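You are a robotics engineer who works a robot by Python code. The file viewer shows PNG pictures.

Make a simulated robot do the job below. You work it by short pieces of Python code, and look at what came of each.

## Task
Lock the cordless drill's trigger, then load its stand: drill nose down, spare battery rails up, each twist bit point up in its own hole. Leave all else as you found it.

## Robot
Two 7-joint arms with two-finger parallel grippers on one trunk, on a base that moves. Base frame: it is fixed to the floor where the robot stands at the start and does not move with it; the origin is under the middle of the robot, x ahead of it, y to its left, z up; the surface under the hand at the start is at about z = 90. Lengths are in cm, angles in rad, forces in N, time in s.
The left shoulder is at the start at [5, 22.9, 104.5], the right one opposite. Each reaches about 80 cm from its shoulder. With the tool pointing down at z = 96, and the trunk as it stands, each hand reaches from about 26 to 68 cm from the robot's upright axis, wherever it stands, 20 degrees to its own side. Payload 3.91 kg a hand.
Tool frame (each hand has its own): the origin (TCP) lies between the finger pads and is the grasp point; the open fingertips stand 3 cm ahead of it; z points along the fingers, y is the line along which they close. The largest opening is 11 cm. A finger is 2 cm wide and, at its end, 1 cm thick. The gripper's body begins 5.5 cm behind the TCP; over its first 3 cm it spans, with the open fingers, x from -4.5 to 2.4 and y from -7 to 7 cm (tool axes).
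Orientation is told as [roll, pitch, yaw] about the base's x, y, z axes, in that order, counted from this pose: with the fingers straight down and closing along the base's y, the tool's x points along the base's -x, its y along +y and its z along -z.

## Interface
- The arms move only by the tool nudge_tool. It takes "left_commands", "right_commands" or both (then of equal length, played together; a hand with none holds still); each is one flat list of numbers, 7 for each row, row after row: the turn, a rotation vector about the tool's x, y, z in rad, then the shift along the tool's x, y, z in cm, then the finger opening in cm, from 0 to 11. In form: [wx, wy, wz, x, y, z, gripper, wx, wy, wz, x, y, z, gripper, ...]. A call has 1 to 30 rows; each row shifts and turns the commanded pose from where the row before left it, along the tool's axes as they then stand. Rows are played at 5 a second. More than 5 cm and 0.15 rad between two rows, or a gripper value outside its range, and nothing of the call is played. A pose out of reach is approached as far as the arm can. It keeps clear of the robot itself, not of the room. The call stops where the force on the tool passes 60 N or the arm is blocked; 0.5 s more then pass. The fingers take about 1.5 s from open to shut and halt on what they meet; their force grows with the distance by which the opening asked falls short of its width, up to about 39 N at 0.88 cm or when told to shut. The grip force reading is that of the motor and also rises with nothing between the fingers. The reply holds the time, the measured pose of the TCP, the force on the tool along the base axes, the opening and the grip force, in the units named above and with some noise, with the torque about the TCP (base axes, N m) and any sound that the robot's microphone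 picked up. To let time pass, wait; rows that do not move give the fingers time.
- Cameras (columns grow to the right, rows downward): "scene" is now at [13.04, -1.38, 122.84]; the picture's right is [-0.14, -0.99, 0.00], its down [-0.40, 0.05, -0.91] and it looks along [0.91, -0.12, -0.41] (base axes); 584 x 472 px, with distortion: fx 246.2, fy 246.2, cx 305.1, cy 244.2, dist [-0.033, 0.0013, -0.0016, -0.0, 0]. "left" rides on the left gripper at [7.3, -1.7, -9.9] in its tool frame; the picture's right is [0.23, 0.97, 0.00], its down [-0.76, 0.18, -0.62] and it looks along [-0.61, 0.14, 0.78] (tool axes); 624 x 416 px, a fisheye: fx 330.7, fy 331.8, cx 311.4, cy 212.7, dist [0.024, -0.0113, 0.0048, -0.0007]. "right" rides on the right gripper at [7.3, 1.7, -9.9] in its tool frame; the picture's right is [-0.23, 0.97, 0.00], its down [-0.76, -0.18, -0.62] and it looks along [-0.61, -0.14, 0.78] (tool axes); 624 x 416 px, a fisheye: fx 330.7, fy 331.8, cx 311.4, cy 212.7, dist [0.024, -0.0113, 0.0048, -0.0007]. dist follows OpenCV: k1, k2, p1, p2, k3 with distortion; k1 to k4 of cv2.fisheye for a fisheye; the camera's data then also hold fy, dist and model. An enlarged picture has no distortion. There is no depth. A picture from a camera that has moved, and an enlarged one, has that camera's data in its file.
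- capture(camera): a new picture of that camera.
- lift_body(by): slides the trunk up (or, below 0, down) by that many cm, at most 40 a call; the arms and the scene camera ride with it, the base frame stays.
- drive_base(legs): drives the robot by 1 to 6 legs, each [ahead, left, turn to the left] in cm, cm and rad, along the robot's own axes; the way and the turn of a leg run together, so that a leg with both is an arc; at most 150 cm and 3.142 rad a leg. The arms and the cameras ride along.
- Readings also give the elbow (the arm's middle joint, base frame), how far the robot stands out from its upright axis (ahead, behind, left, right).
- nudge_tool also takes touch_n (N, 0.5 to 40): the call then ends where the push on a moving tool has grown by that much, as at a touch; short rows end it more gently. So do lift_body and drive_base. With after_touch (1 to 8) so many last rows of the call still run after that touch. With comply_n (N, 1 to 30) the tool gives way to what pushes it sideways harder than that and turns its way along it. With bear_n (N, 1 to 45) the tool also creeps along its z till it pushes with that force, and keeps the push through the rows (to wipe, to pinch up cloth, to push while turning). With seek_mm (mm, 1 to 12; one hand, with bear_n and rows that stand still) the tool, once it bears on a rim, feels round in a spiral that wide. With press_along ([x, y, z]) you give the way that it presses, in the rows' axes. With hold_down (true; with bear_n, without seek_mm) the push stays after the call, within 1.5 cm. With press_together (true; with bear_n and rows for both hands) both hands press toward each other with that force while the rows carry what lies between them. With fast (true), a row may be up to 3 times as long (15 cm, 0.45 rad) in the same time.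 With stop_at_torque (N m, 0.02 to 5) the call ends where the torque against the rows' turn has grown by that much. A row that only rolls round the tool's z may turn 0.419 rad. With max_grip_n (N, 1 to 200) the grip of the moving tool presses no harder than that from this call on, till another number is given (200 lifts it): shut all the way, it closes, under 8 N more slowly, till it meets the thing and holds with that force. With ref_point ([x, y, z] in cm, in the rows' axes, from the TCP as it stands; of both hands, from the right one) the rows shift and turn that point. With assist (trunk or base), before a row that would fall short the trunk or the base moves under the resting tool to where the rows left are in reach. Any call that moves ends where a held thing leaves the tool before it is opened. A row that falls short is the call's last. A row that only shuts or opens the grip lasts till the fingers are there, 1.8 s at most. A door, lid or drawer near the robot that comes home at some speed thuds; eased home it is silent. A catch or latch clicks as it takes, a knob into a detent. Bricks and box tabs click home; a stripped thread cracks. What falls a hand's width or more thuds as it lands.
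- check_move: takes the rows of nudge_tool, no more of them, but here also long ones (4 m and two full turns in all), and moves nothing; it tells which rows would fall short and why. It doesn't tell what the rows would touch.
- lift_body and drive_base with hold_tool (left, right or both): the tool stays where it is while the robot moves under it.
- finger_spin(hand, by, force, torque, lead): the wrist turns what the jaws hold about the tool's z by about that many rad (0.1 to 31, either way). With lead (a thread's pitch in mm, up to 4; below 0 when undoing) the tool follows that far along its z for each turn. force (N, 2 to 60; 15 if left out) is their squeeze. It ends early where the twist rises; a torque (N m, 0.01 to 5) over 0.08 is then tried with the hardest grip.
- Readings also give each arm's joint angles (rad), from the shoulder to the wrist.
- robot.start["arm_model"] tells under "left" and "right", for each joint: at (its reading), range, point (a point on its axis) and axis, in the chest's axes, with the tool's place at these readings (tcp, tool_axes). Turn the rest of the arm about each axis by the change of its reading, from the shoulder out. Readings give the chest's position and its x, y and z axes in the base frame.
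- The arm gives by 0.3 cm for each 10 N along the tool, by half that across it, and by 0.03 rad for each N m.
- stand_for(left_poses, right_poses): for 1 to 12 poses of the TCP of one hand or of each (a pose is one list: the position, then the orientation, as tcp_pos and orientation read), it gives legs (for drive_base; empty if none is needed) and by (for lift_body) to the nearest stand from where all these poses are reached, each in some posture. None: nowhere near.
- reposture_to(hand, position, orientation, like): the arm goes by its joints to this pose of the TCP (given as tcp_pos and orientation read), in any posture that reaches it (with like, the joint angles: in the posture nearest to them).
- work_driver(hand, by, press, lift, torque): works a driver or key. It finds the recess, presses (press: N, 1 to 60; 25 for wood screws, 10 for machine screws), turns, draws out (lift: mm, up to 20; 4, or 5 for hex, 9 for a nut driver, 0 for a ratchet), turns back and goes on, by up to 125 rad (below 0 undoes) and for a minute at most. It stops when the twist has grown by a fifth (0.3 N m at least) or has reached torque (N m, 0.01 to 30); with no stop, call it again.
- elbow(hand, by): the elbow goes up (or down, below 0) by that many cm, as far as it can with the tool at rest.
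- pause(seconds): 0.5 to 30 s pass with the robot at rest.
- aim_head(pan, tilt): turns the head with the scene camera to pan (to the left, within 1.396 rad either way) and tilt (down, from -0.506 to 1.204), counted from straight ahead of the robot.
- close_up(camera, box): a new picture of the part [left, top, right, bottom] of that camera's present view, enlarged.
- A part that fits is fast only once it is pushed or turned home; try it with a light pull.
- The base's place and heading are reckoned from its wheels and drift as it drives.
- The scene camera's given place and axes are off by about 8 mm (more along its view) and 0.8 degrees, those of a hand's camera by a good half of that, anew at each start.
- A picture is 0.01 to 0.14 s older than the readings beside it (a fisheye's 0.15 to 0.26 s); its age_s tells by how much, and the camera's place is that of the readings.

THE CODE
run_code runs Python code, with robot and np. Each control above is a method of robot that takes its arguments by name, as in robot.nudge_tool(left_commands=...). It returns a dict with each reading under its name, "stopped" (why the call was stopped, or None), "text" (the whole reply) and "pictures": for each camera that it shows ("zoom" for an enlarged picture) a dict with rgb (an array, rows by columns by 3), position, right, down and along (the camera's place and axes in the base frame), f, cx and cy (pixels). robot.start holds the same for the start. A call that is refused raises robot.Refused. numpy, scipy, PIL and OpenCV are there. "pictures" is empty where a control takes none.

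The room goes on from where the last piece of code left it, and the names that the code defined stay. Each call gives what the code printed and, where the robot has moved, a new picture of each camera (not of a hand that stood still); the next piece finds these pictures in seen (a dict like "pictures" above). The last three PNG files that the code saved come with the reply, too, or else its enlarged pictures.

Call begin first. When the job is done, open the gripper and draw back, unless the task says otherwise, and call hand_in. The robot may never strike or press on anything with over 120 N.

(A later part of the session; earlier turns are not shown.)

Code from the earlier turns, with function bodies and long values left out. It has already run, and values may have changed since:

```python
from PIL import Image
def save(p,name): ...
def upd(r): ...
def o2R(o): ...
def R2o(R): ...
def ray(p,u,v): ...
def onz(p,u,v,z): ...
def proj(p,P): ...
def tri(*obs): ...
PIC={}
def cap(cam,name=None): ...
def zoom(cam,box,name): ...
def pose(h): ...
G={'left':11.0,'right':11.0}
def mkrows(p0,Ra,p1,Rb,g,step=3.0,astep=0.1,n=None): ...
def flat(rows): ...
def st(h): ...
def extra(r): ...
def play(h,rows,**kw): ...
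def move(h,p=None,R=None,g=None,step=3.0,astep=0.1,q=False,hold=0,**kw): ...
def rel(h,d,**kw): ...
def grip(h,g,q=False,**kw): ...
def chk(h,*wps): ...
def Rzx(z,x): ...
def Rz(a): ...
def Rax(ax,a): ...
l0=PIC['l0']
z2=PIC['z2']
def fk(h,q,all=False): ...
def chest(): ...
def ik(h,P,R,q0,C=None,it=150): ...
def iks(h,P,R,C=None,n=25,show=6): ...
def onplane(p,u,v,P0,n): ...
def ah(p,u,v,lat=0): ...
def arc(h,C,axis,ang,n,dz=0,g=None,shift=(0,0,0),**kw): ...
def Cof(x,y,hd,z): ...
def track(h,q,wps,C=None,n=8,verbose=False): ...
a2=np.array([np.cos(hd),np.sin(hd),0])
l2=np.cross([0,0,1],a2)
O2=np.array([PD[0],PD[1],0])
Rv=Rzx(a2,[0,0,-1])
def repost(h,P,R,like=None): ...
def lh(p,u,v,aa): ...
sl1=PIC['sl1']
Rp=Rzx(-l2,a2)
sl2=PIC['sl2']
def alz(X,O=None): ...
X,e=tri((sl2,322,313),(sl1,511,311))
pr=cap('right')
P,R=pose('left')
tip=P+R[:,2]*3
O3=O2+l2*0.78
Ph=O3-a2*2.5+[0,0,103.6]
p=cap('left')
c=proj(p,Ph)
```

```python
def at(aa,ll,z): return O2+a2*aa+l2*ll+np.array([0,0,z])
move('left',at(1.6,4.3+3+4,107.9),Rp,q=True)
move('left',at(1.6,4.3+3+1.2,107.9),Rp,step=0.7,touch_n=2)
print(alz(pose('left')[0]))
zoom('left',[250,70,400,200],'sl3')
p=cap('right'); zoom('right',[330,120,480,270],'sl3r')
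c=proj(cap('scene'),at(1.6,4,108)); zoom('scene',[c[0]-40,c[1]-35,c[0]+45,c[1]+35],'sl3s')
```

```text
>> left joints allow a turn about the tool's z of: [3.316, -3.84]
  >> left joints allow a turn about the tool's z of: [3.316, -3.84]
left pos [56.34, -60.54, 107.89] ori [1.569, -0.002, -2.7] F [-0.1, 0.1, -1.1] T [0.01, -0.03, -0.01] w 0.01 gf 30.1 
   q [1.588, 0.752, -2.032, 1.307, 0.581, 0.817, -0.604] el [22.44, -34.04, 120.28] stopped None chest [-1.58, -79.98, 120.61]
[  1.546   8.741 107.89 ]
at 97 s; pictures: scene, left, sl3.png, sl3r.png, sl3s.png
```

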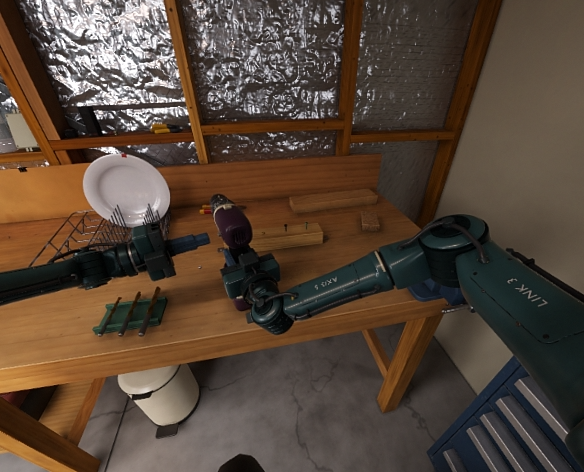

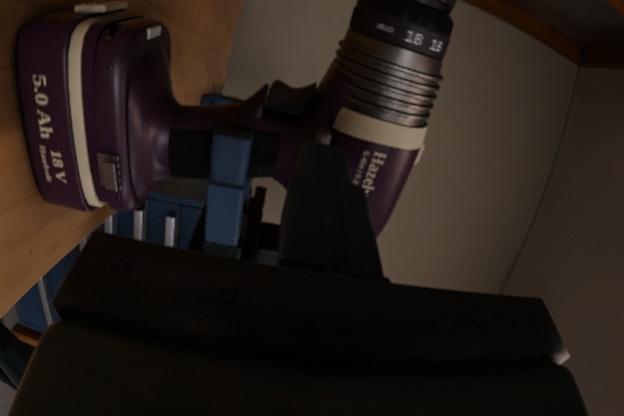

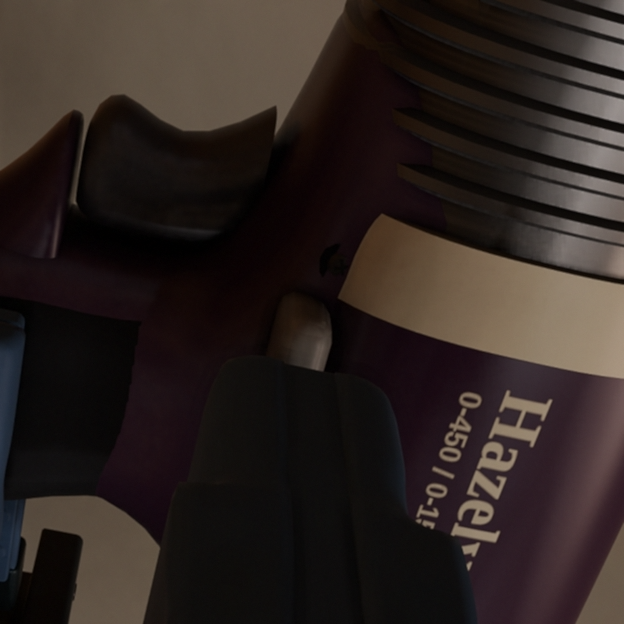

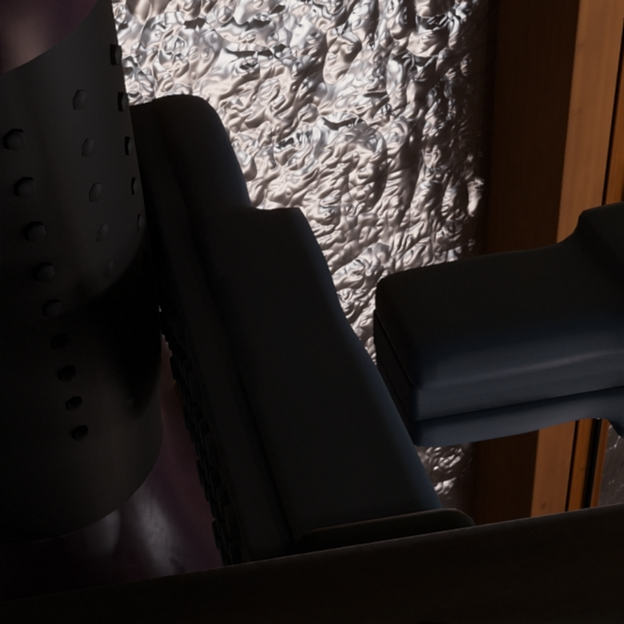

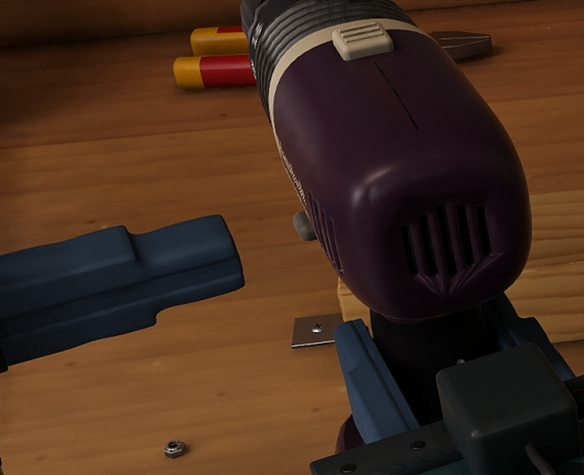

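```python
def extra(r):
    keys=('t:','left_','right_','trunk travel','robot x','stands out','chest ','head pan','left joints allow','right joints allow')
    ls=[l for l in r['text'].split('\n') if not l.startswith(keys)]
    if ls: print('  >>',' | '.join(ls))
def stepz(h,d,n=3):
    r=play(h,[[0,0,0,0,0,d,G[h]]]+[[0]*6+[G[h]]]*n); return r
r=stepz('left',0.5); r=stepz('left',0.45)
hist=[];contact=None
for i in range(14):
    r=stepz('left',0.1)
    f=np.array(r['left_ft_force'])@l2; fr=np.array(r['right_ft_force'])@l2; L=alz(pose('left')[0])[1]
    print(i,'L %.2f'%L,'R %.2f'%alz(pose('right')[0])[1],'f %.1f fr %.1f'%(f,fr))
    if contact is None and f>1.0: contact=L
    if 'click' in r['text'] or f>12 or (contact is not None and contact-L>0.28): break
c=proj(cap('scene'),at(1.6,4,108)); zoom('scene',[c[0]-40,c[1]-35,c[0]+45,c[1]+35],'sl4s')
zoom('left',[250,70,400,200],'sl4')
```

```text
0 L 7.67 R 0.50 f -0.4 fr -1.9
1 L 7.54 R 0.50 f 0.0 fr -1.6
2 L 7.52 R 0.50 f 0.2 fr -3.4
3 L 7.33 R 0.50 f 0.5 fr -2.4
4 L 7.38 R 0.50 f -0.0 fr -1.8
5 L 7.12 R 0.51 f 1.1 fr -2.8
6 L 7.10 R 0.51 f -0.1 fr -2.5
7 L 7.06 R 0.51 f -0.4 fr -2.3
8 L 6.89 R 0.51 f -0.5 fr -2.5
9 L 6.88 R 0.51 f -0.1 fr -2.3
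10 L 6.80 R 0.51 f 1.7 fr -2.3
at 109 s; pictures: scene, right, left, sl4s.png, sl4.png
```

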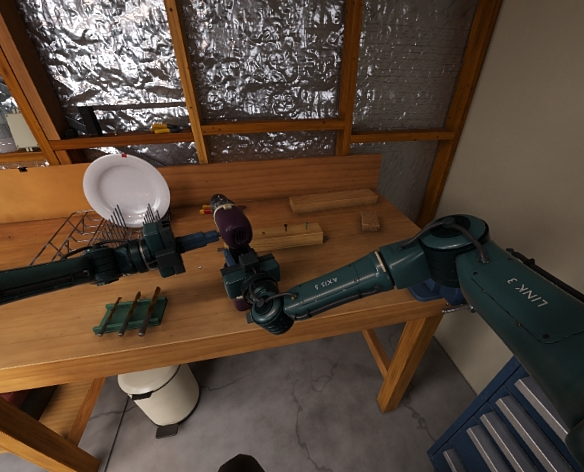

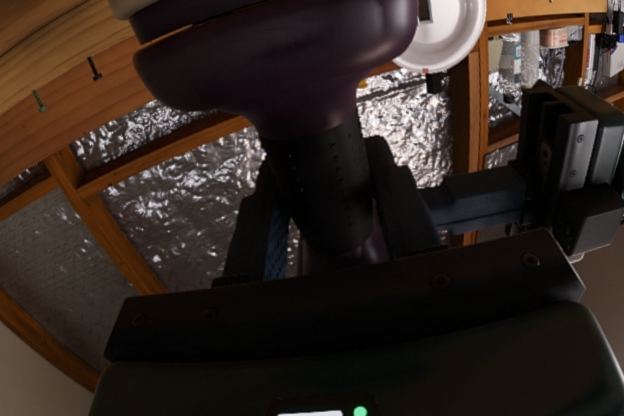

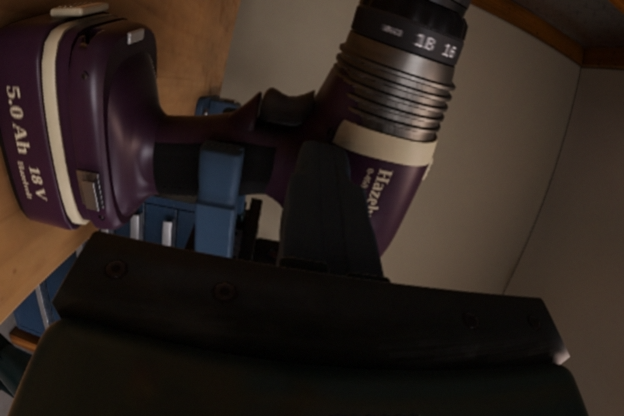

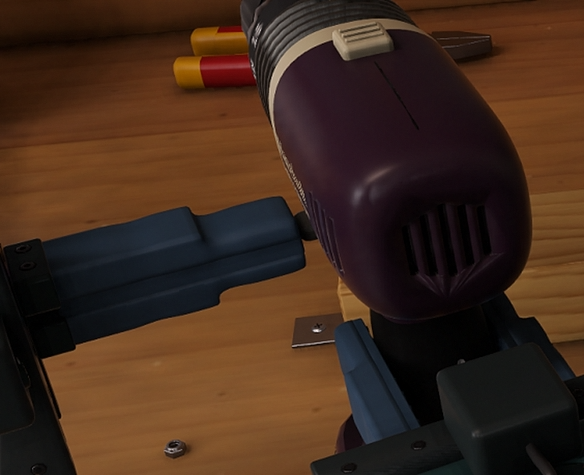

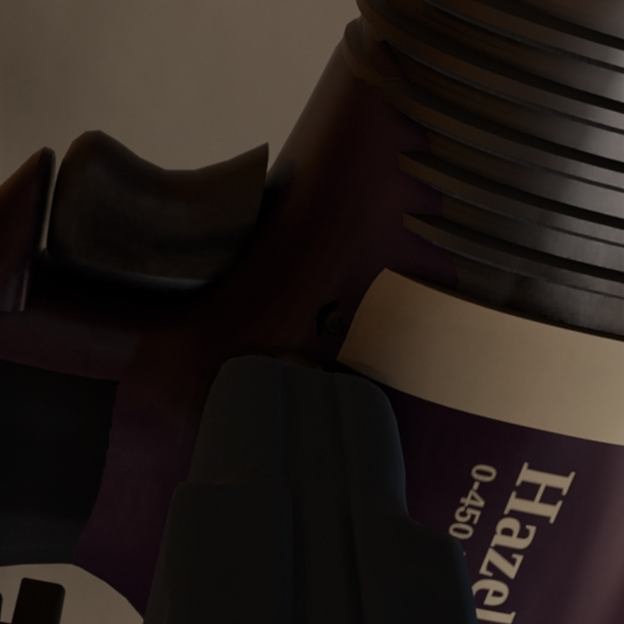

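```python
for i in range(7):
    r=stepz('left',0.08,n=5)
    f=np.array(r['left_ft_force'])@l2; fr=np.array(r['right_ft_force'])@l2; L=alz(pose('left')[0])[1]
    print(i,'L %.2f'%L,'R %.2f'%alz(pose('right')[0])[1],'f %.1f fr %.1f'%(f,fr))
    if 'click' in r['text'] or f>12 or L<6.48: break
print(r['text'])
zoom('scene',[c[0]-40,c[1]-35,c[0]+45,c[1]+35],'sl4s')
```

```text
0 L 6.79 R 0.51 f 2.1 fr -2.3
1 L 6.79 R 0.51 f 1.9 fr -1.9
2 L 6.79 R 0.51 f 2.3 fr -2.7
  >> heard: click, click, click, click
3 L 6.40 R 0.51 f 0.1 fr -2.0
t: 114.4
left_tcp_pos: [57.24, -62.7, 108.11]
left_orientation: [1.569, 0.0, -2.698]
left_ft_force: [0.5, 0.3, -0.5]
left_mean force: [-0.05, 0.05, -0.01]
left_torque: [-0.02, 0.01, 0.02]
left_grip_width: 0.01
left_gripper_force: 30.4
left_joint angles: [1.574, 0.703, -2.005, 1.292, 0.588, 0.778, -0.606]
left_elbow: [23.3, -35.07, 119.97]
right_tcp_pos: [56.5, -69.57, 103.55]
right_orientation: [0.264, -1.567, 0.18]
right_ft_force: [-0.2, -2.3, -0.3]
right_mean force: [0.25, -2.46, 0.25]
right_torque: [0.14, -0.17, -0.08]
right_grip_width: 3.64
right_gripper_force: 38.8
right_joint angles: [1.485, 0.239, -2.023, 1.628, -0.339, -1.159, 2.08]
right_elbow: [36.9, -104.09, 117.32]
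left joints allow a turn about the tool's z of: [3.316, -3.84]
trunk travel left (down, up): [-42.7, 7.6]
robot x, y, heading: [-1.54, -79.88, 0.119]
stands out: [66.2, 29.5, 48.6, 35.0]
chest position: [-1.58, -79.97, 120.61]
chest axes: [[0.9936, 0.1126, 0.0], [-0.1126, 0.9936, 0.0003], [0.0, -0.0003, 1.0]]
head pan, tilt: [-0.201, 0.6]
heard: click, click, click, click
at 114 s; pictures: scene, left, sl4s.png
```

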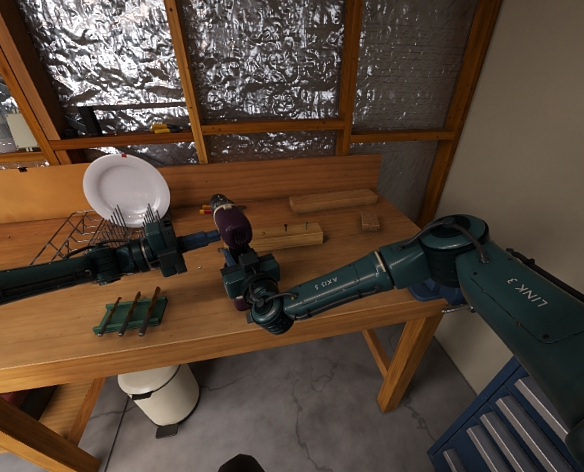

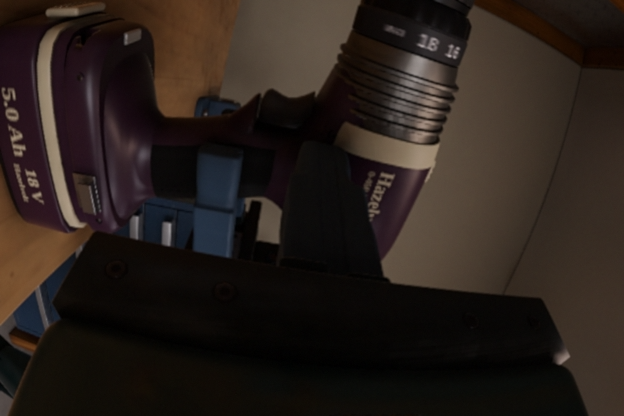

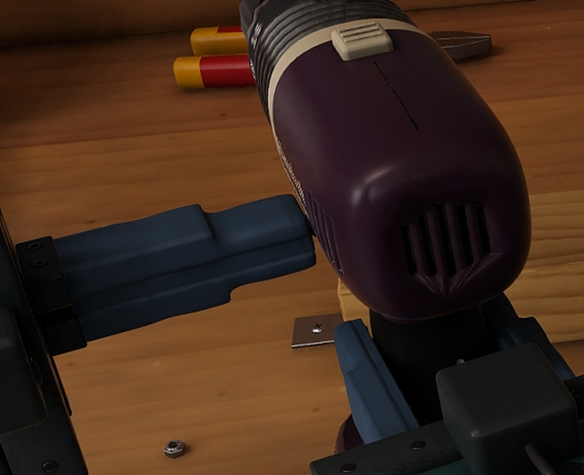

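```python
move('left',at(1.6,17,107.9),Rp,q=True)
grip('right',7,q=True)
move('right',at(-12,0.5,103.6),Rv,step=1.5,q=True)
move('right',at(-17,-1.2,107),Rv,g=11)
p=cap('right'); c=proj(p,at(1.6,0.6,108.3)); print(c)
sl5=zoom('right',[c[0]-65,c[1]-55,c[0]+65,c[1]+55],'sl5')
im=Image.fromarray(sl5['rgb']).crop((150,240,520,440)).resize((1110,600),Image.LANCZOS)
arr=(255*(np.array(im)/255.)**0.5).astype(np.uint8); Image.fromarray(arr).save('c.png')
```

```text
right pos [43.66, -77.54, 107.19] ori [-2.223, -1.567, 2.669] F [0.5, 0.3, 0.4] T [-0.02, -0.03, 0.02] w 11.02 gf 0.1 
   q [1.518, 0.485, -2.08, 2.25, -0.414, -1.524, 1.944] el [35.41, -112.08, 118.82] stopped None chest [-1.62, -80.02, 121.35]
[333.215  82.216]
at 120 s; pictures: scene, right, left, sl5.png, c.png
```

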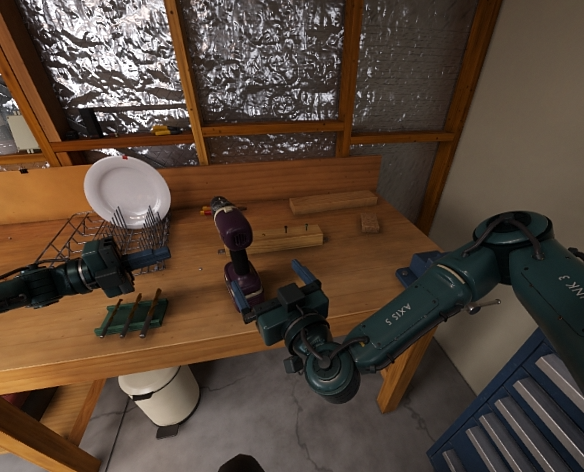

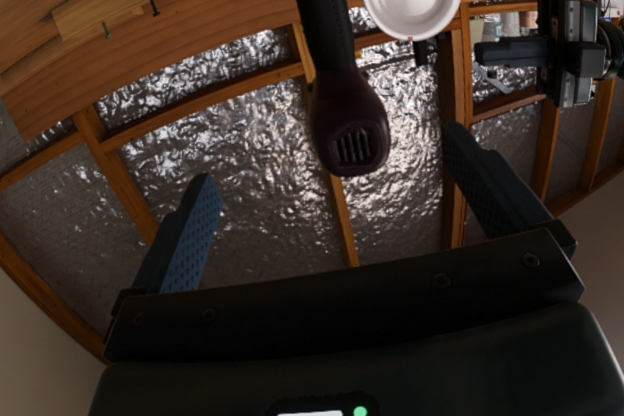

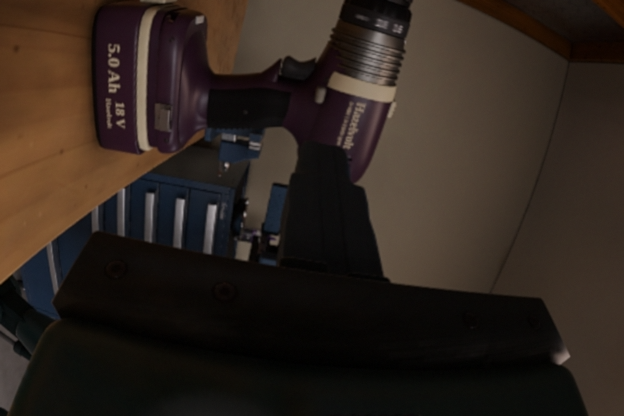

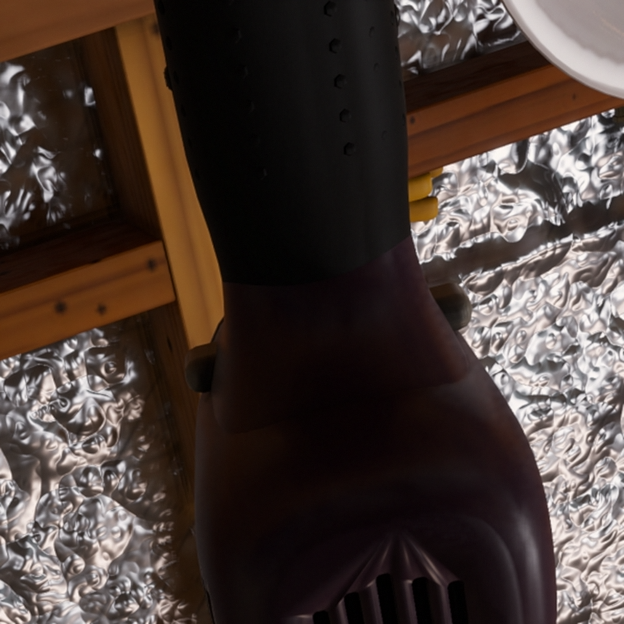

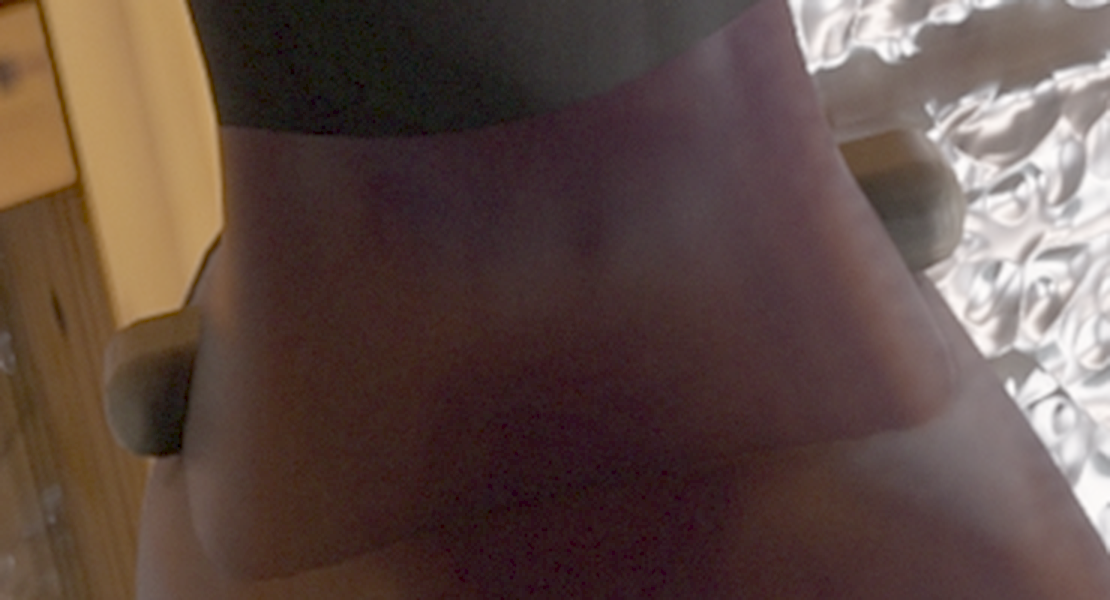

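```python
for k,(u,v,aa) in dict(Lend=(472,304,1.6),Rend=(186,369,1.6),Lbase=(441,310,1.6),Rbase=(214,364,1.6),h1L=(406,140,-1),h1R=(191,190,-1),h2L=(410,238,-.6),h2R=(223,283,-.6)).items(): print(k,lh(sl5,u,v,aa))
print('pillar')
print(tri((z2,87,160),(l0,399,35)),tri((z2,178,99),(l0,378,143)),tri((z2,229,95),(l0,335,139)),tri((z2,165,148),(l0,350,30)))
zb=PIC['zb']
print(tri((zb,274,350),(l0,399,35)),tri((zb,405,260),(l0,378,143)),tri((zb,499,277),(l0,335,139)),tri((zb,382,374),(l0,350,30)))
print('hole',onz(l0,135,63,100.4),onz(l0,178,63,100.4),onz(l0,157,41,100.4),onz(l0,157,85,100.4))
print('block',onz(l0,114,24,100.4),onz(l0,193,15,100.4),onz(l0,194,110,100.4),onz(l0,123,109,100.4))
im=Image.fromarray(l0['rgb']).crop((100,0,420,160)).resize((1280,640),Image.LANCZOS); im.save('c.png')
```

```text
Lend [  3.895 108.359]
Rend [ -1.753 108.306]
Lbase [  3.3   108.335]
Rbase [ -1.192 108.337]
h1L [  2.814 104.787]
h1R [ -0.785 104.716]
h2L [  2.71  106.373]
h2R [ -0.598 106.359]
pillar
(array([ 45.006,  31.066, 105.892]), [0.38, 0.38]) (array([ 54.84 ,  32.386, 105.724]), [0.54, 0.54]) (array([ 55.363,  28.643, 105.647]), [0.36, 0.36]) (array([ 45.8  ,  27.158, 105.934]), [0.48, 0.48])
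(array([ 44.811,  31.306, 105.823]), [0.09, 0.09]) (array([ 54.574,  32.625, 105.766]), [0.19, 0.19]) (array([ 55.159,  28.838, 105.671]), [0.09, 0.09]) (array([ 45.52 ,  27.578, 105.647]), [0.01, 0.01])
hole [ 52.864   7.5   100.4  ] [ 52.368  12.407 100.4  ] [ 50.309   9.935 100.4  ] [ 55.03   10.173 100.4  ]
block [ 48.818   4.809 100.4  ] [ 47.341  13.472 100.4  ] [ 57.264  14.523 100.4  ] [ 58.34    5.921 100.4  ]
at 120 s; pictures: c.png
```

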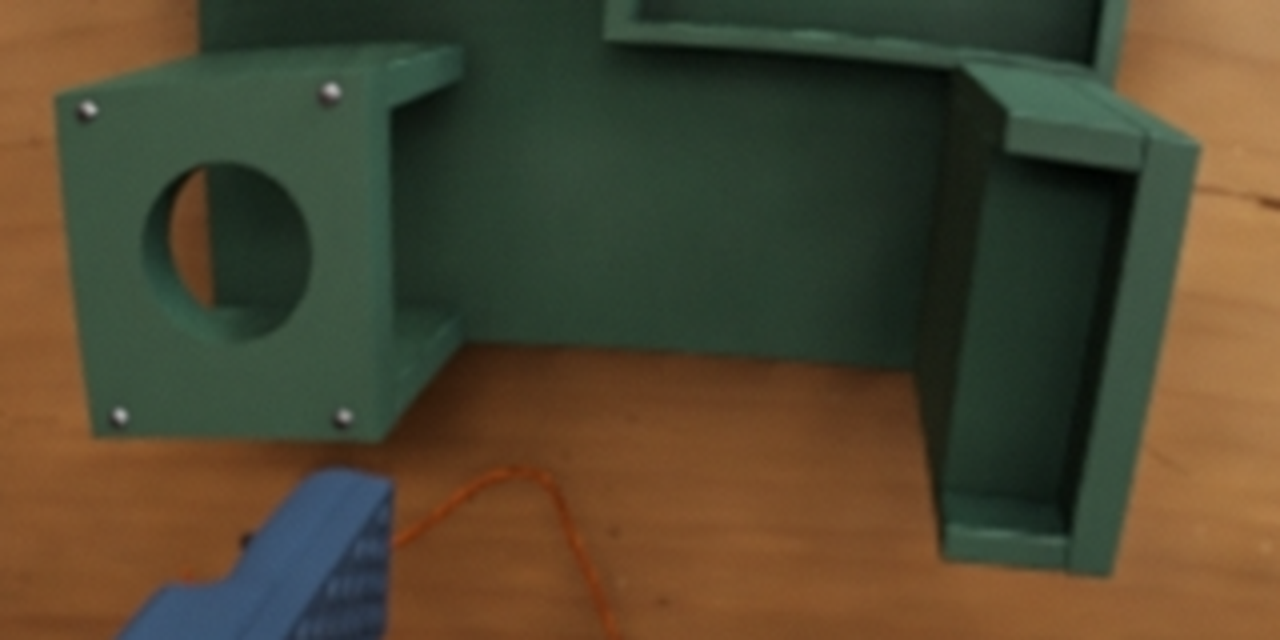

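```python
move('right',at(-11,0.55,103.6),Rv,g=7,q=True)
move('right',at(-2.2,0.55,103.6),Rv,step=1.0,touch_n=3,q=True)
grip('right',4.4,q=True); grip('right',0)
PIC['g2']=zoom('left',[90,0,420,260],'g2')
def mean(h,s=0.8):
    r=upd(robot.pause(seconds=s)); print(h,'meanF',r.get(h+'_mean force',r[h+'_ft_force']),'T',r[h+'_torque'],'pos',r[h+'_tcp_pos']); return r
rel('right',[0,0,1.0],step=0.25); mean('right')
zoom('left',[90,0,420,260],'g3')
```

```text
right pos [56.45, -69.62, 103.38] ori [0.146, -1.566, 0.296] F [-2.1, 3.7, 0.3] T [0.01, -0.01, 0.0] w 3.63 gf 39.1 
   q [1.473, 0.248, -2.009, 1.634, -0.346, -1.157, 2.066] el [36.55, -104.24, 116.8] stopped None chest [-1.65, -79.92, 120.64]
right pos [56.63, -69.64, 103.91] ori [0.016, -1.55, 0.421] F [0.0, 0.4, -16.3] T [-0.17, 0.37, 0.01] w 3.64 gf 38.4 
   q [1.489, 0.255, -1.995, 1.649, -0.309, -1.15, 2.04] el [36.69, -104.9, 117.24] stopped None chest [-1.29, -79.96, 120.58]
right meanF [0.63, 0.26, -16.48] T [-0.18, 0.34, -0.02] pos [56.67, -69.61, 104.0]
at 129 s; pictures: scene, right, g2.png, g3.png
```

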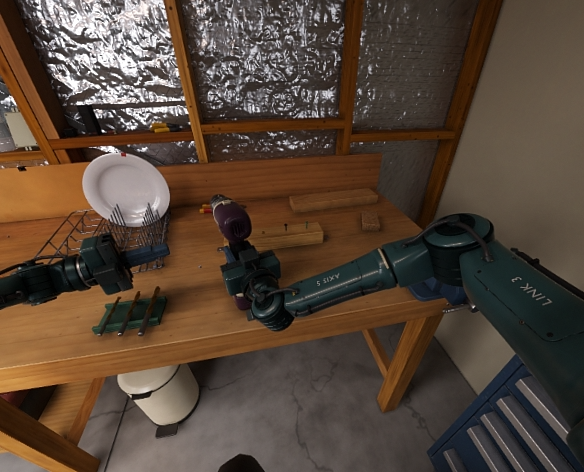

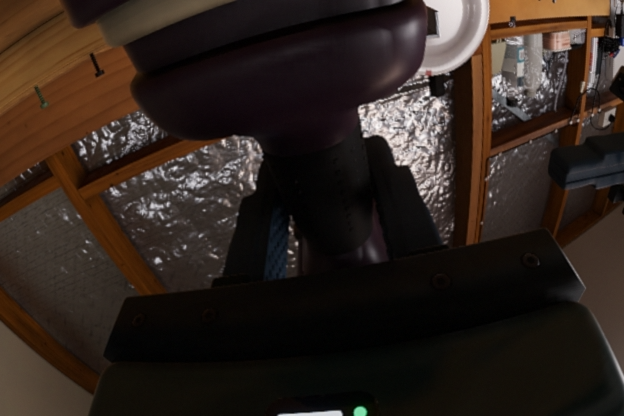

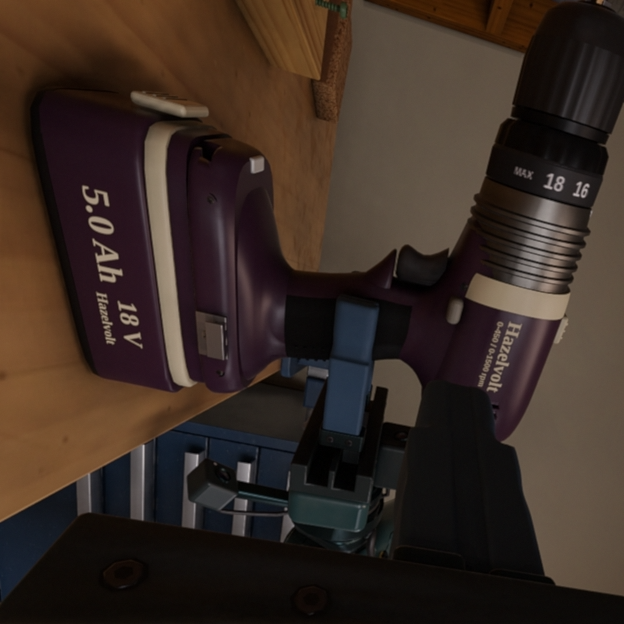

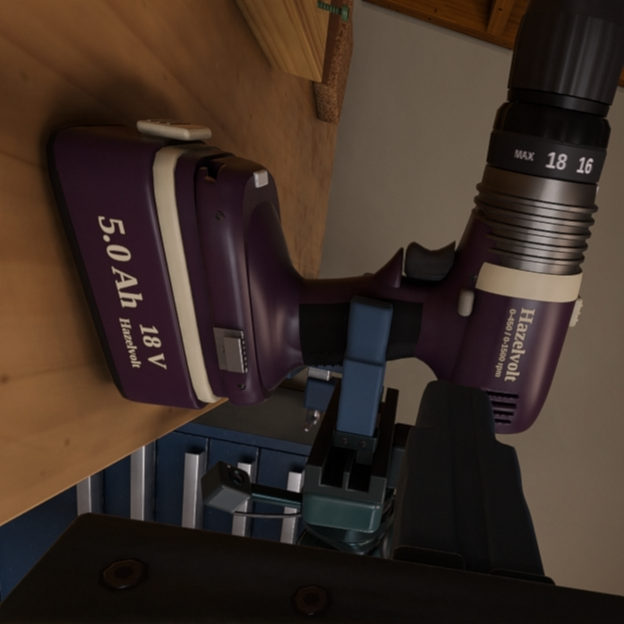

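```python
g2,g3=PIC['g2'],PIC['g3']
def az(p,u,v,l): X=alz(onplane(p,u,v,O2+l2*l,l2)); return X[[0,2]]
f2=dict(led=(257,164,.8),trig=(402,247,.8),gear=(565,328,.8),collar=(497,147,.8),hook=(213,335,4.6),sl=(455,311,3.5))
f3=dict(led=(261,179,.8),trig=(409,245,.8),gear=(579,311,.8),collar=(491,137,.8),hook=(230,351,4.6),sl=(466,302,3.5))
A_=np.array([az(g2,*f2[k]) for k in f2]);B_=np.array([az(g3,*f3[k]) for k in f2]); print(A_);print(B_)
Ac=A_-A_.mean(0);Bc=B_-B_.mean(0)
th=np.arctan2((Ac[:,0]*Bc[:,1]-Ac[:,1]*Bc[:,0]).sum(),(Ac*Bc).sum()); print('tilt',th,np.degrees(th))
for k,(u,v,l) in dict(col0=(487,177,.8),col1=(494,147,.8),chuck0=(512,112,.8),chuckT=(617,130,.8),colT=(605,180,.8),rib=(472,215,.8),bfb=(36,92,4.4),brb=(92,372,4.4)).items(): print(k,az(g2,u,v,l))
```

```text
[[  5.224  98.243]
 [  3.321 105.43 ]
 [  1.337 115.167]
 [  8.41  108.872]
 [ -1.84   97.249]
 [  1.674 108.581]]
[[  4.633  98.477]
 [  3.473 105.794]
 [  2.395 115.554]
 [  8.664 108.519]
 [ -2.501  98.087]
 [  2.211 109.022]]
tilt -0.09860695432058365 -5.649762313208742
col0 [  7.204 108.767]
col1 [  8.378 108.739]
chuck0 [  9.755 109.129]
chuckT [ 10.239 113.895]
colT [  8.376 114.215]
rib [  5.529 108.511]
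bfb [ 6.144 91.344]
brb [-5.442 90.933]
at 129 s; pictures: none, as the robot has not moved
```

```python
Rp=Rzx(-l2,a2)
move('left',at(7.9,12,105.8),Rp,q=True)
move('left',at(7.9,2.05,105.8),Rp,step=1.0,touch_n=3)
move('left',at(7.9,2.05,107.9),Rp,step=0.3)
mean('left');mean('right'); print(alz(pose('left')[0]),alz(pose('right')[0]))
c=proj(cap('scene'),at(3,2,106)); zoom('scene',[c[0]-70,c[1]-55,c[0]+60,c[1]+65],'pg')
```

```text
left pos [64.95, -63.75, 105.81] ori [1.576, 0.002, -2.701] F [0.1, -0.2, 0.2] T [0.0, 0.01, 0.0] w 0.01 gf 30.2 
   q [1.457, 0.387, -1.977, 0.71, 0.538, 1.0, -0.45] el [28.36, -43.39, 116.33] stopped None chest [-1.44, -79.95, 120.38]
left pos [65.08, -63.74, 107.47] ori [1.556, -0.003, -2.7] F [-2.5, -2.2, -9.1] T [0.16, 0.06, -0.01] w 0.01 gf 30.4 
   q [1.506, 0.408, -1.988, 0.759, 0.517, 0.967, -0.408] el [28.45, -42.69, 117.65] stopped None chest [-1.4, -79.95, 120.38]
left meanF [-2.28, -1.4, -8.08] T [0.16, 0.03, -0.01] pos [65.07, -63.74, 107.51]
right meanF [2.4, 1.95, -10.84] T [-0.03, 0.01, 0.04] pos [56.72, -69.69, 104.04]
[  8.053   2.112 107.51 ] [ -2.033   0.311 104.04 ]
at 139 s; pictures: scene, right, left, pg.png
```

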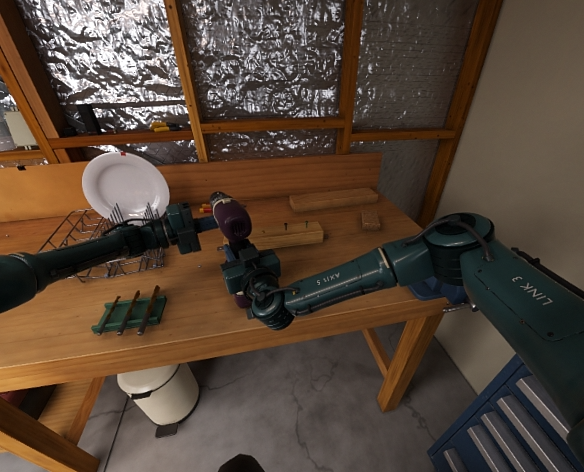

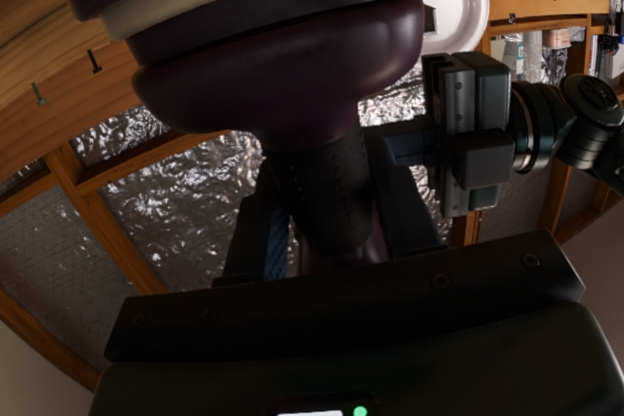

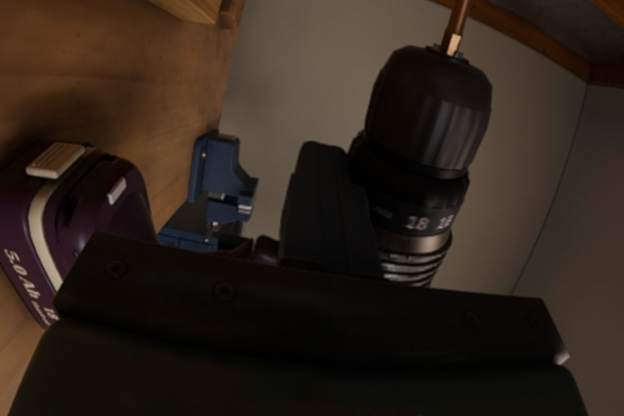

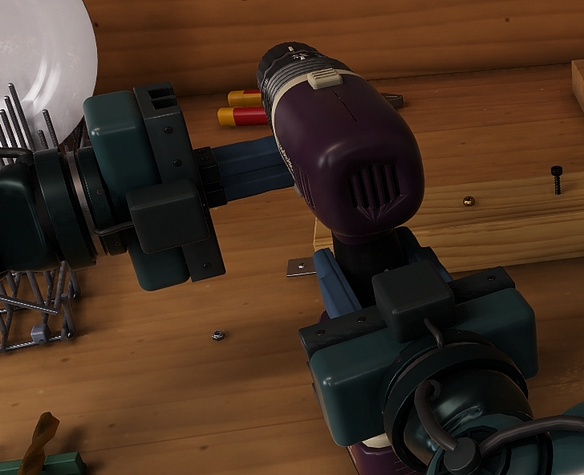

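```python
rel('left',[0,0,0.55],step=0.3)
r=upd(robot.lift_body(by=7)); st('left'); st('right')
def both_rows(C,axis,ang,shift,n):
    out={}
    for h in('left','right'):
        p0,Ra=pose(h); rows=[]; pp,Rp_=p0,Ra
        for i in range(1,n+1):
            Q=Rax(axis,ang*i/n); pn=C+Q@(p0-C)+np.array(shift)*i/n; Rn=Q@Ra
            rows+=mkrows(pp,Rp_,pn,Rn,G[h],n=1); pp,Rp_=pn,Rn
        out[h+'_commands']=flat(rows); print(h,'end',pp)
    return out
Pr,Rr=pose('right'); Cg=Pr+Rr[:,2]*1.4
cm=both_rows(Cg,l2,np.pi/2,[-8,-3,5],24)
print(robot.check_move(**cm)['text'])
```

```text
left pos [64.91, -63.79, 108.04] ori [1.552, -0.001, -2.704] F [-2.9, -2.7, -9.6] T [0.21, -0.07, -0.02] w 0.01 gf 30.2 
   q [1.517, 0.419, -1.986, 0.782, 0.513, 0.958, -0.407] el [28.14, -42.57, 117.89] stopped None chest [-1.41, -79.95, 120.38]
left pos [64.91, -63.78, 115.01] ori [1.554, -0.001, -2.703] F [-2.6, -1.9, -8.6] T [0.17, -0.03, -0.1] w 0.01 gf 30.2 
   q [1.517, 0.414, -2.002, 0.775, 0.531, 0.963, -0.417] el [28.42, -42.68, 125.2] stopped None chest [-1.31, -79.9, 127.57]
right pos [56.93, -69.76, 111.34] ori [-0.603, -1.564, 1.044] F [3.6, 2.1, -10.5] T [-0.02, 0.05, 0.09] w 3.62 gf 39.1 
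   q [1.494, 0.253, -2.0, 1.644, -0.323, -1.152, 2.049] el [36.72, -104.96, 124.65] stopped None chest [-1.31, -79.9, 127.57]
left end [ 52.668 -68.793 107.959]
right end [ 50.202 -72.157 117.732]
every row is in reach
at 141 s; pictures: scene, right, left
```

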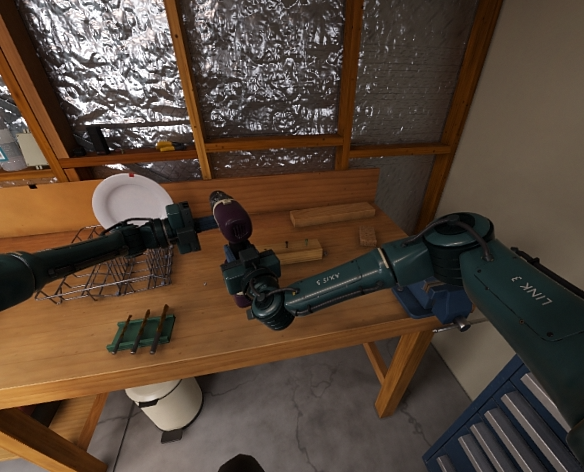

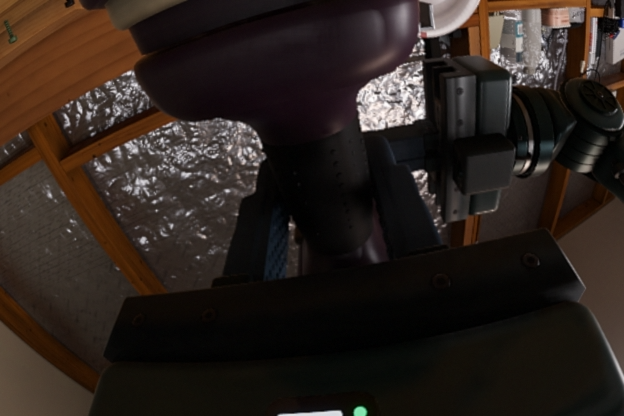

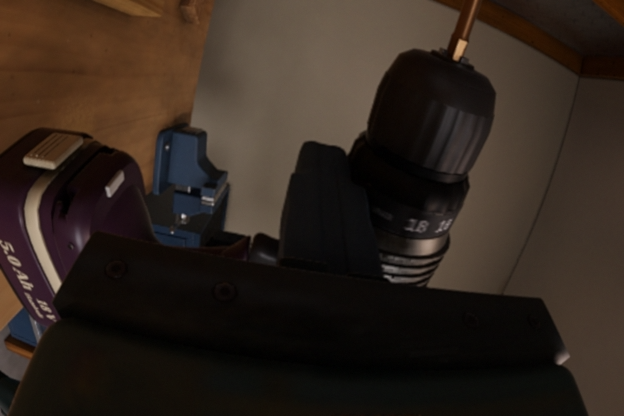

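```python
cm=both_rows(Cg,l2,np.pi/4,[-4,-1.5,3.5],20)
r=upd(robot.nudge_tool(**cm)); extra(r); mean('left'); mean('right')
```

```text
left end [ 61.044 -65.216 111.512]
right end [ 53.305 -71.082 115.828]
left meanF [-3.96, -0.34, -1.48] T [0.03, -0.04, -0.03] pos [61.05, -65.18, 111.91]
right meanF [3.8, 0.28, -17.36] T [-0.05, 0.04, -0.14] pos [53.05, -70.95, 115.6]
at 147 s; pictures: scene, right, left
```

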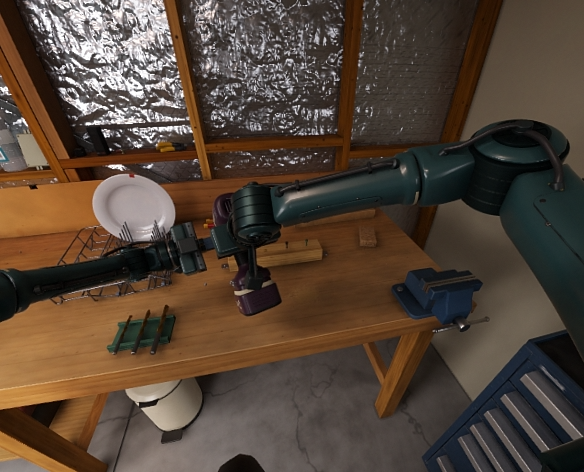

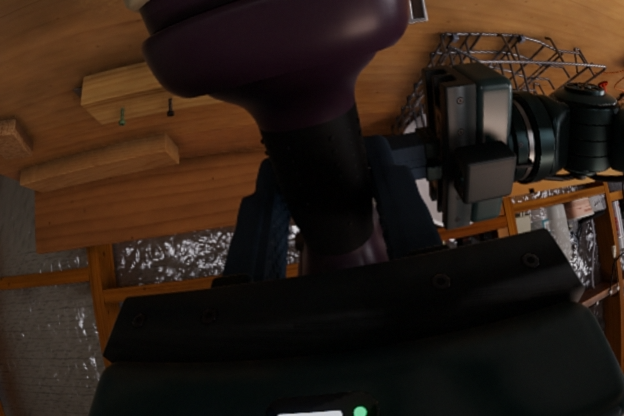

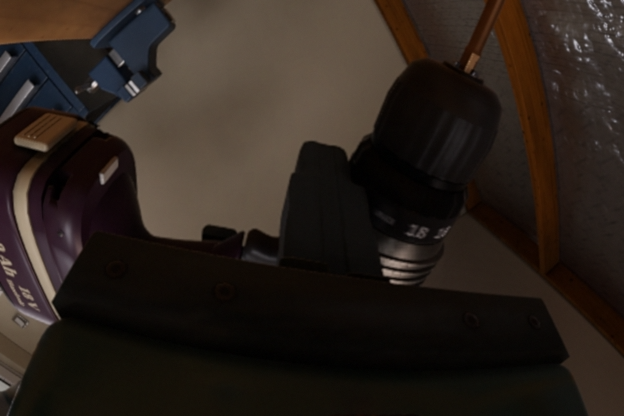

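```python
Pr,Rr=pose('right'); Cg=Pr+Rr[:,2]*1.4
cm=both_rows(Cg,l2,np.pi/4,[-4,-1.5,1.5],20)
r=upd(robot.nudge_tool(**cm)); extra(r); mean('left'); 
Ts=[]
for i in range(5): r=mean('right',0.5); Ts.append(r['right_torque'])
print(np.mean(Ts,0), np.mean(Ts,0)@l2); st('right')
```

```text
left end [ 53.03  -68.587 108.038]
right end [ 49.948 -72.024 117.5  ]
left meanF [0.18, 0.09, -0.06] T [-0.01, -0.01, 0.03] pos [53.07, -68.54, 108.12]
right meanF [-0.33, -0.01, -18.54] T [0.06, -0.08, 0.01] pos [49.74, -72.16, 117.66]
right meanF [-0.2, 0.25, -18.23] T [0.0, -0.06, -0.01] pos [49.74, -72.16, 117.66]
right meanF [-0.08, 0.06, -18.32] T [0.05, -0.09, 0.0] pos [49.74, -72.16, 117.66]
right meanF [0.09, -0.14, -18.69] T [0.06, -0.06, 0.01] pos [49.74, -72.16, 117.66]
right meanF [0.66, -0.22, -18.51] T [0.05, -0.11, -0.02] pos [49.74, -72.16, 117.66]
[ 0.044 -0.08  -0.002] -0.09113826119632233
right pos [49.74, -72.16, 117.66] ori [-0.008, 0.0, 0.447] F [0.1, -0.4, -19.1] T [0.05, -0.11, -0.02] w 3.62 gf 39.2 
   q [1.859, 0.056, -1.73, 1.121, 1.883, -1.576, 0.707] el [35.85, -98.44, 136.37] stopped None chest [-1.51, -79.83, 127.54]
at 156 s; pictures: scene, right, left
```

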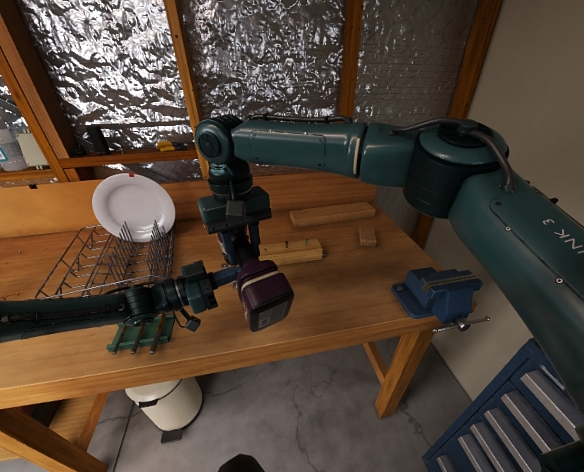

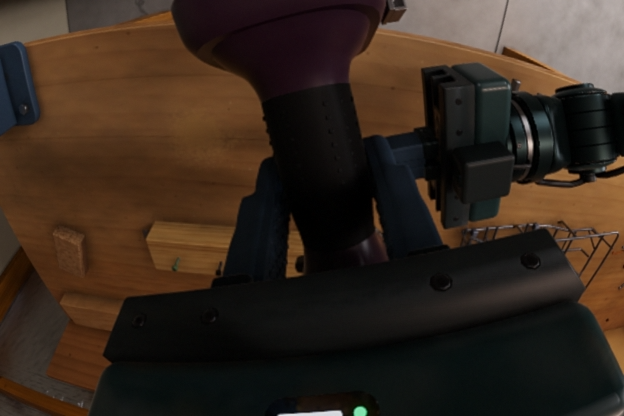

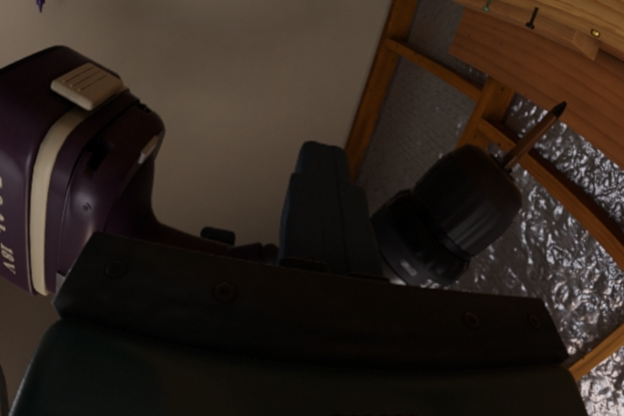

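```python
PLpeg=pose('left')
move('left',PLpeg[0]+l2*16+[0,0,1.0],PLpeg[1],step=1.5,q=True)
p=cap('left'); PIC['h1']=p
zoom('left',[100,0,560,300],'h1z')
```

```text
at 159 s; pictures: scene, left, h1z.png
```

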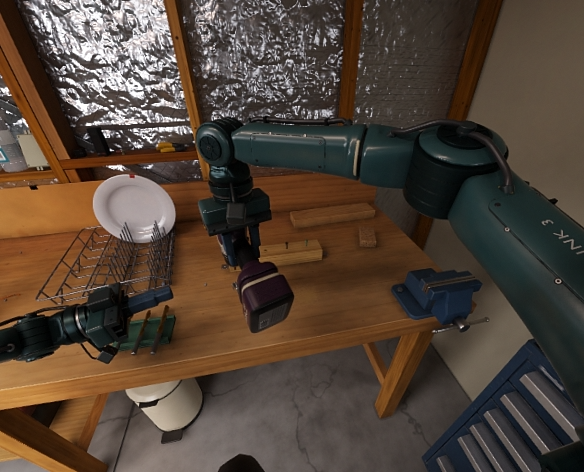

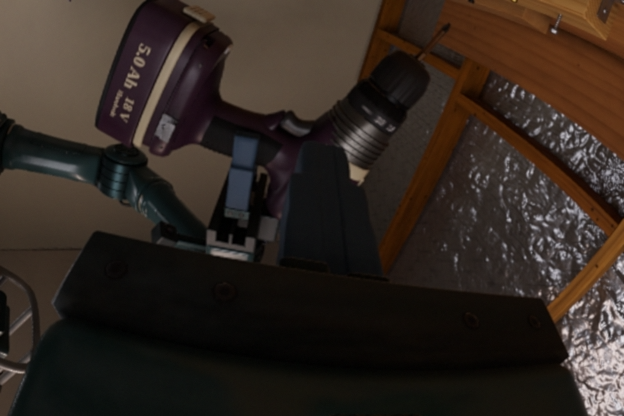

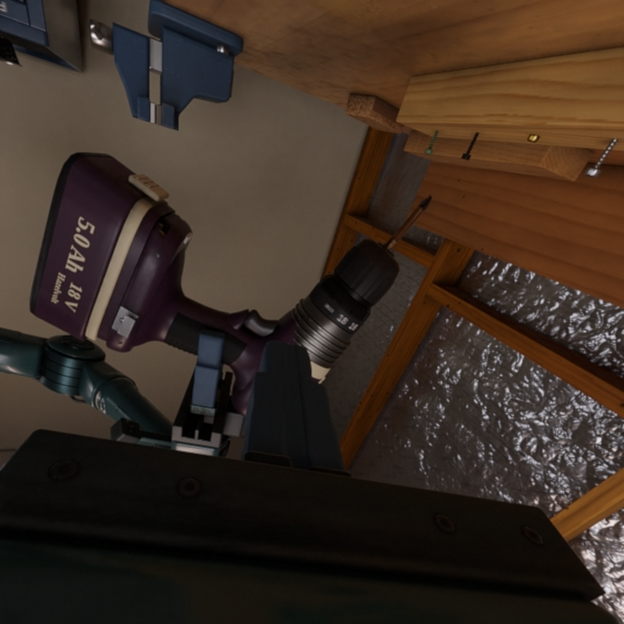

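```python
h1z=PIC['h1z']; Pr,Rr=pose('right')
def azr(p,u,v,l): X=onplane(p,u,v,Pr+l2*l,l2)-Pr; return np.array([X@a2,X[2]])
f=dict(tip=(431,196,0),cend=(385,249,0),led=(188,238,0),hook=(125,322,3.8),bfb=(70,155,3.6),brb=(31,310,3.6),trig=(255,310,0),fing=(211,334,2.3))
B={k:azr(h1z,*v) for k,v in f.items()}
for k in B: print(k,B[k])
d=B['tip']-B['cend']; print('bit angle',np.degrees(np.arctan2(-d[1],d[0])))
d=B['bfb']-B['brb']; print('base angle',np.degrees(np.arctan2(-d[1],d[0])))
A0=dict(tip=(17.9,111.2),led=(5.22,98.24),hook=(-1.84,97.25),trig=(3.32,105.43))
A_=np.array([A0[k] for k in A0]);B_=np.array([B[k] for k in A0]);Ac=A_-A_.mean(0);Bc=B_-B_.mean(0)
th=np.arctan2((Ac[:,0]*Bc[:,1]-Ac[:,1]*Bc[:,0]).sum(),(Ac*Bc).sum()); print('tilt',np.degrees(th))
Q=np.array([[np.cos(th),-np.sin(th)],[np.sin(th),np.cos(th)]]); print(Ac@Q.T-Bc)
for zz in (0,-1.4,-3,-4,-5): print(zz,'x=-0.49 line in drill frame',Q.T@(np.array([-0.49,zz])-B_.mean(0))+A_.mean(0),'finger axis',Q.T@(np.array([0,zz])-B_.mean(0))+A_.mean(0))
```

```text
tip [ 14.182 -16.452]
cend [ 12.489 -12.449]
led [-2.865 -9.644]
hook [-6.63  -3.359]
bfb [ -9.213 -13.34 ]
brb [-13.803  -2.593]
trig [ 3.342 -5.169]
fing [-0.026 -3.119]
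bit angle 67.0793351903857
base angle 66.86951078574023
tilt -67.56848715239163
[[-0.139  0.052]
 [ 0.09   0.02 ]
 [ 0.246 -0.117]
 [-0.196  0.045]]
0 x=-0.49 line in drill frame [ -2.804 104.025] finger axis [ -2.617 104.478]
-1.4 x=-0.49 line in drill frame [ -1.51 103.49] finger axis [ -1.323 103.943]
-3 x=-0.49 line in drill frame [ -0.031 102.88 ] finger axis [  0.156 103.333]
-4 x=-0.49 line in drill frame [  0.893 102.498] finger axis [  1.08  102.951]
-5 x=-0.49 line in drill frame [  1.818 102.117] finger axis [  2.005 102.57 ]
at 159 s; pictures: none, as the robot has not moved
```

```python
move('left',PLpeg[0],PLpeg[1],step=1.5,q=True)
Pr,Rr=pose('right'); Cg=Pr+Rr[:,2]*1.4
cm=both_rows(Cg,l2,-np.pi/4,[4,1.5,-1.5],24)
r=upd(robot.nudge_tool(**cm)); extra(r)
Pr,Rr=pose('right'); Cg=Pr+Rr[:,2]*1.4
cm=both_rows(Cg,l2,-np.pi/4,[4,1.5,-3.5],20)
r=upd(robot.nudge_tool(**cm)); extra(r); mean('left'); mean('right'); st('right')
print(alz(pose('left')[0]),alz(pose('right')[0]))
```

```text
left end [ 61.212 -65.142 112.158]
right end [ 53.026 -70.954 115.79 ]
left end [ 64.81  -63.819 115.668]
right end [ 56.467 -69.512 111.446]
left meanF [-2.38, -0.48, -7.87] T [0.14, -0.04, -0.08] pos [64.8, -63.88, 115.65]
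right meanF [2.17, 0.48, -10.41] T [-0.07, 0.13, -0.06] pos [56.64, -69.64, 111.41]
right pos [56.64, -69.64, 111.41] ori [-1.569, -1.567, 2.007] F [2.6, 0.5, -11.3] T [-0.07, 0.13, -0.06] w 3.62 gf 38.9 
   q [1.522, 0.234, -2.042, 1.646, -0.312, -1.175, 2.087] el [36.72, -104.39, 125.23] stopped None chest [-1.42, -79.93, 127.93]
[  7.762   2.106 115.65 ] [ -2.084   0.391 111.41 ]
at 174 s; pictures: scene, right, left
```

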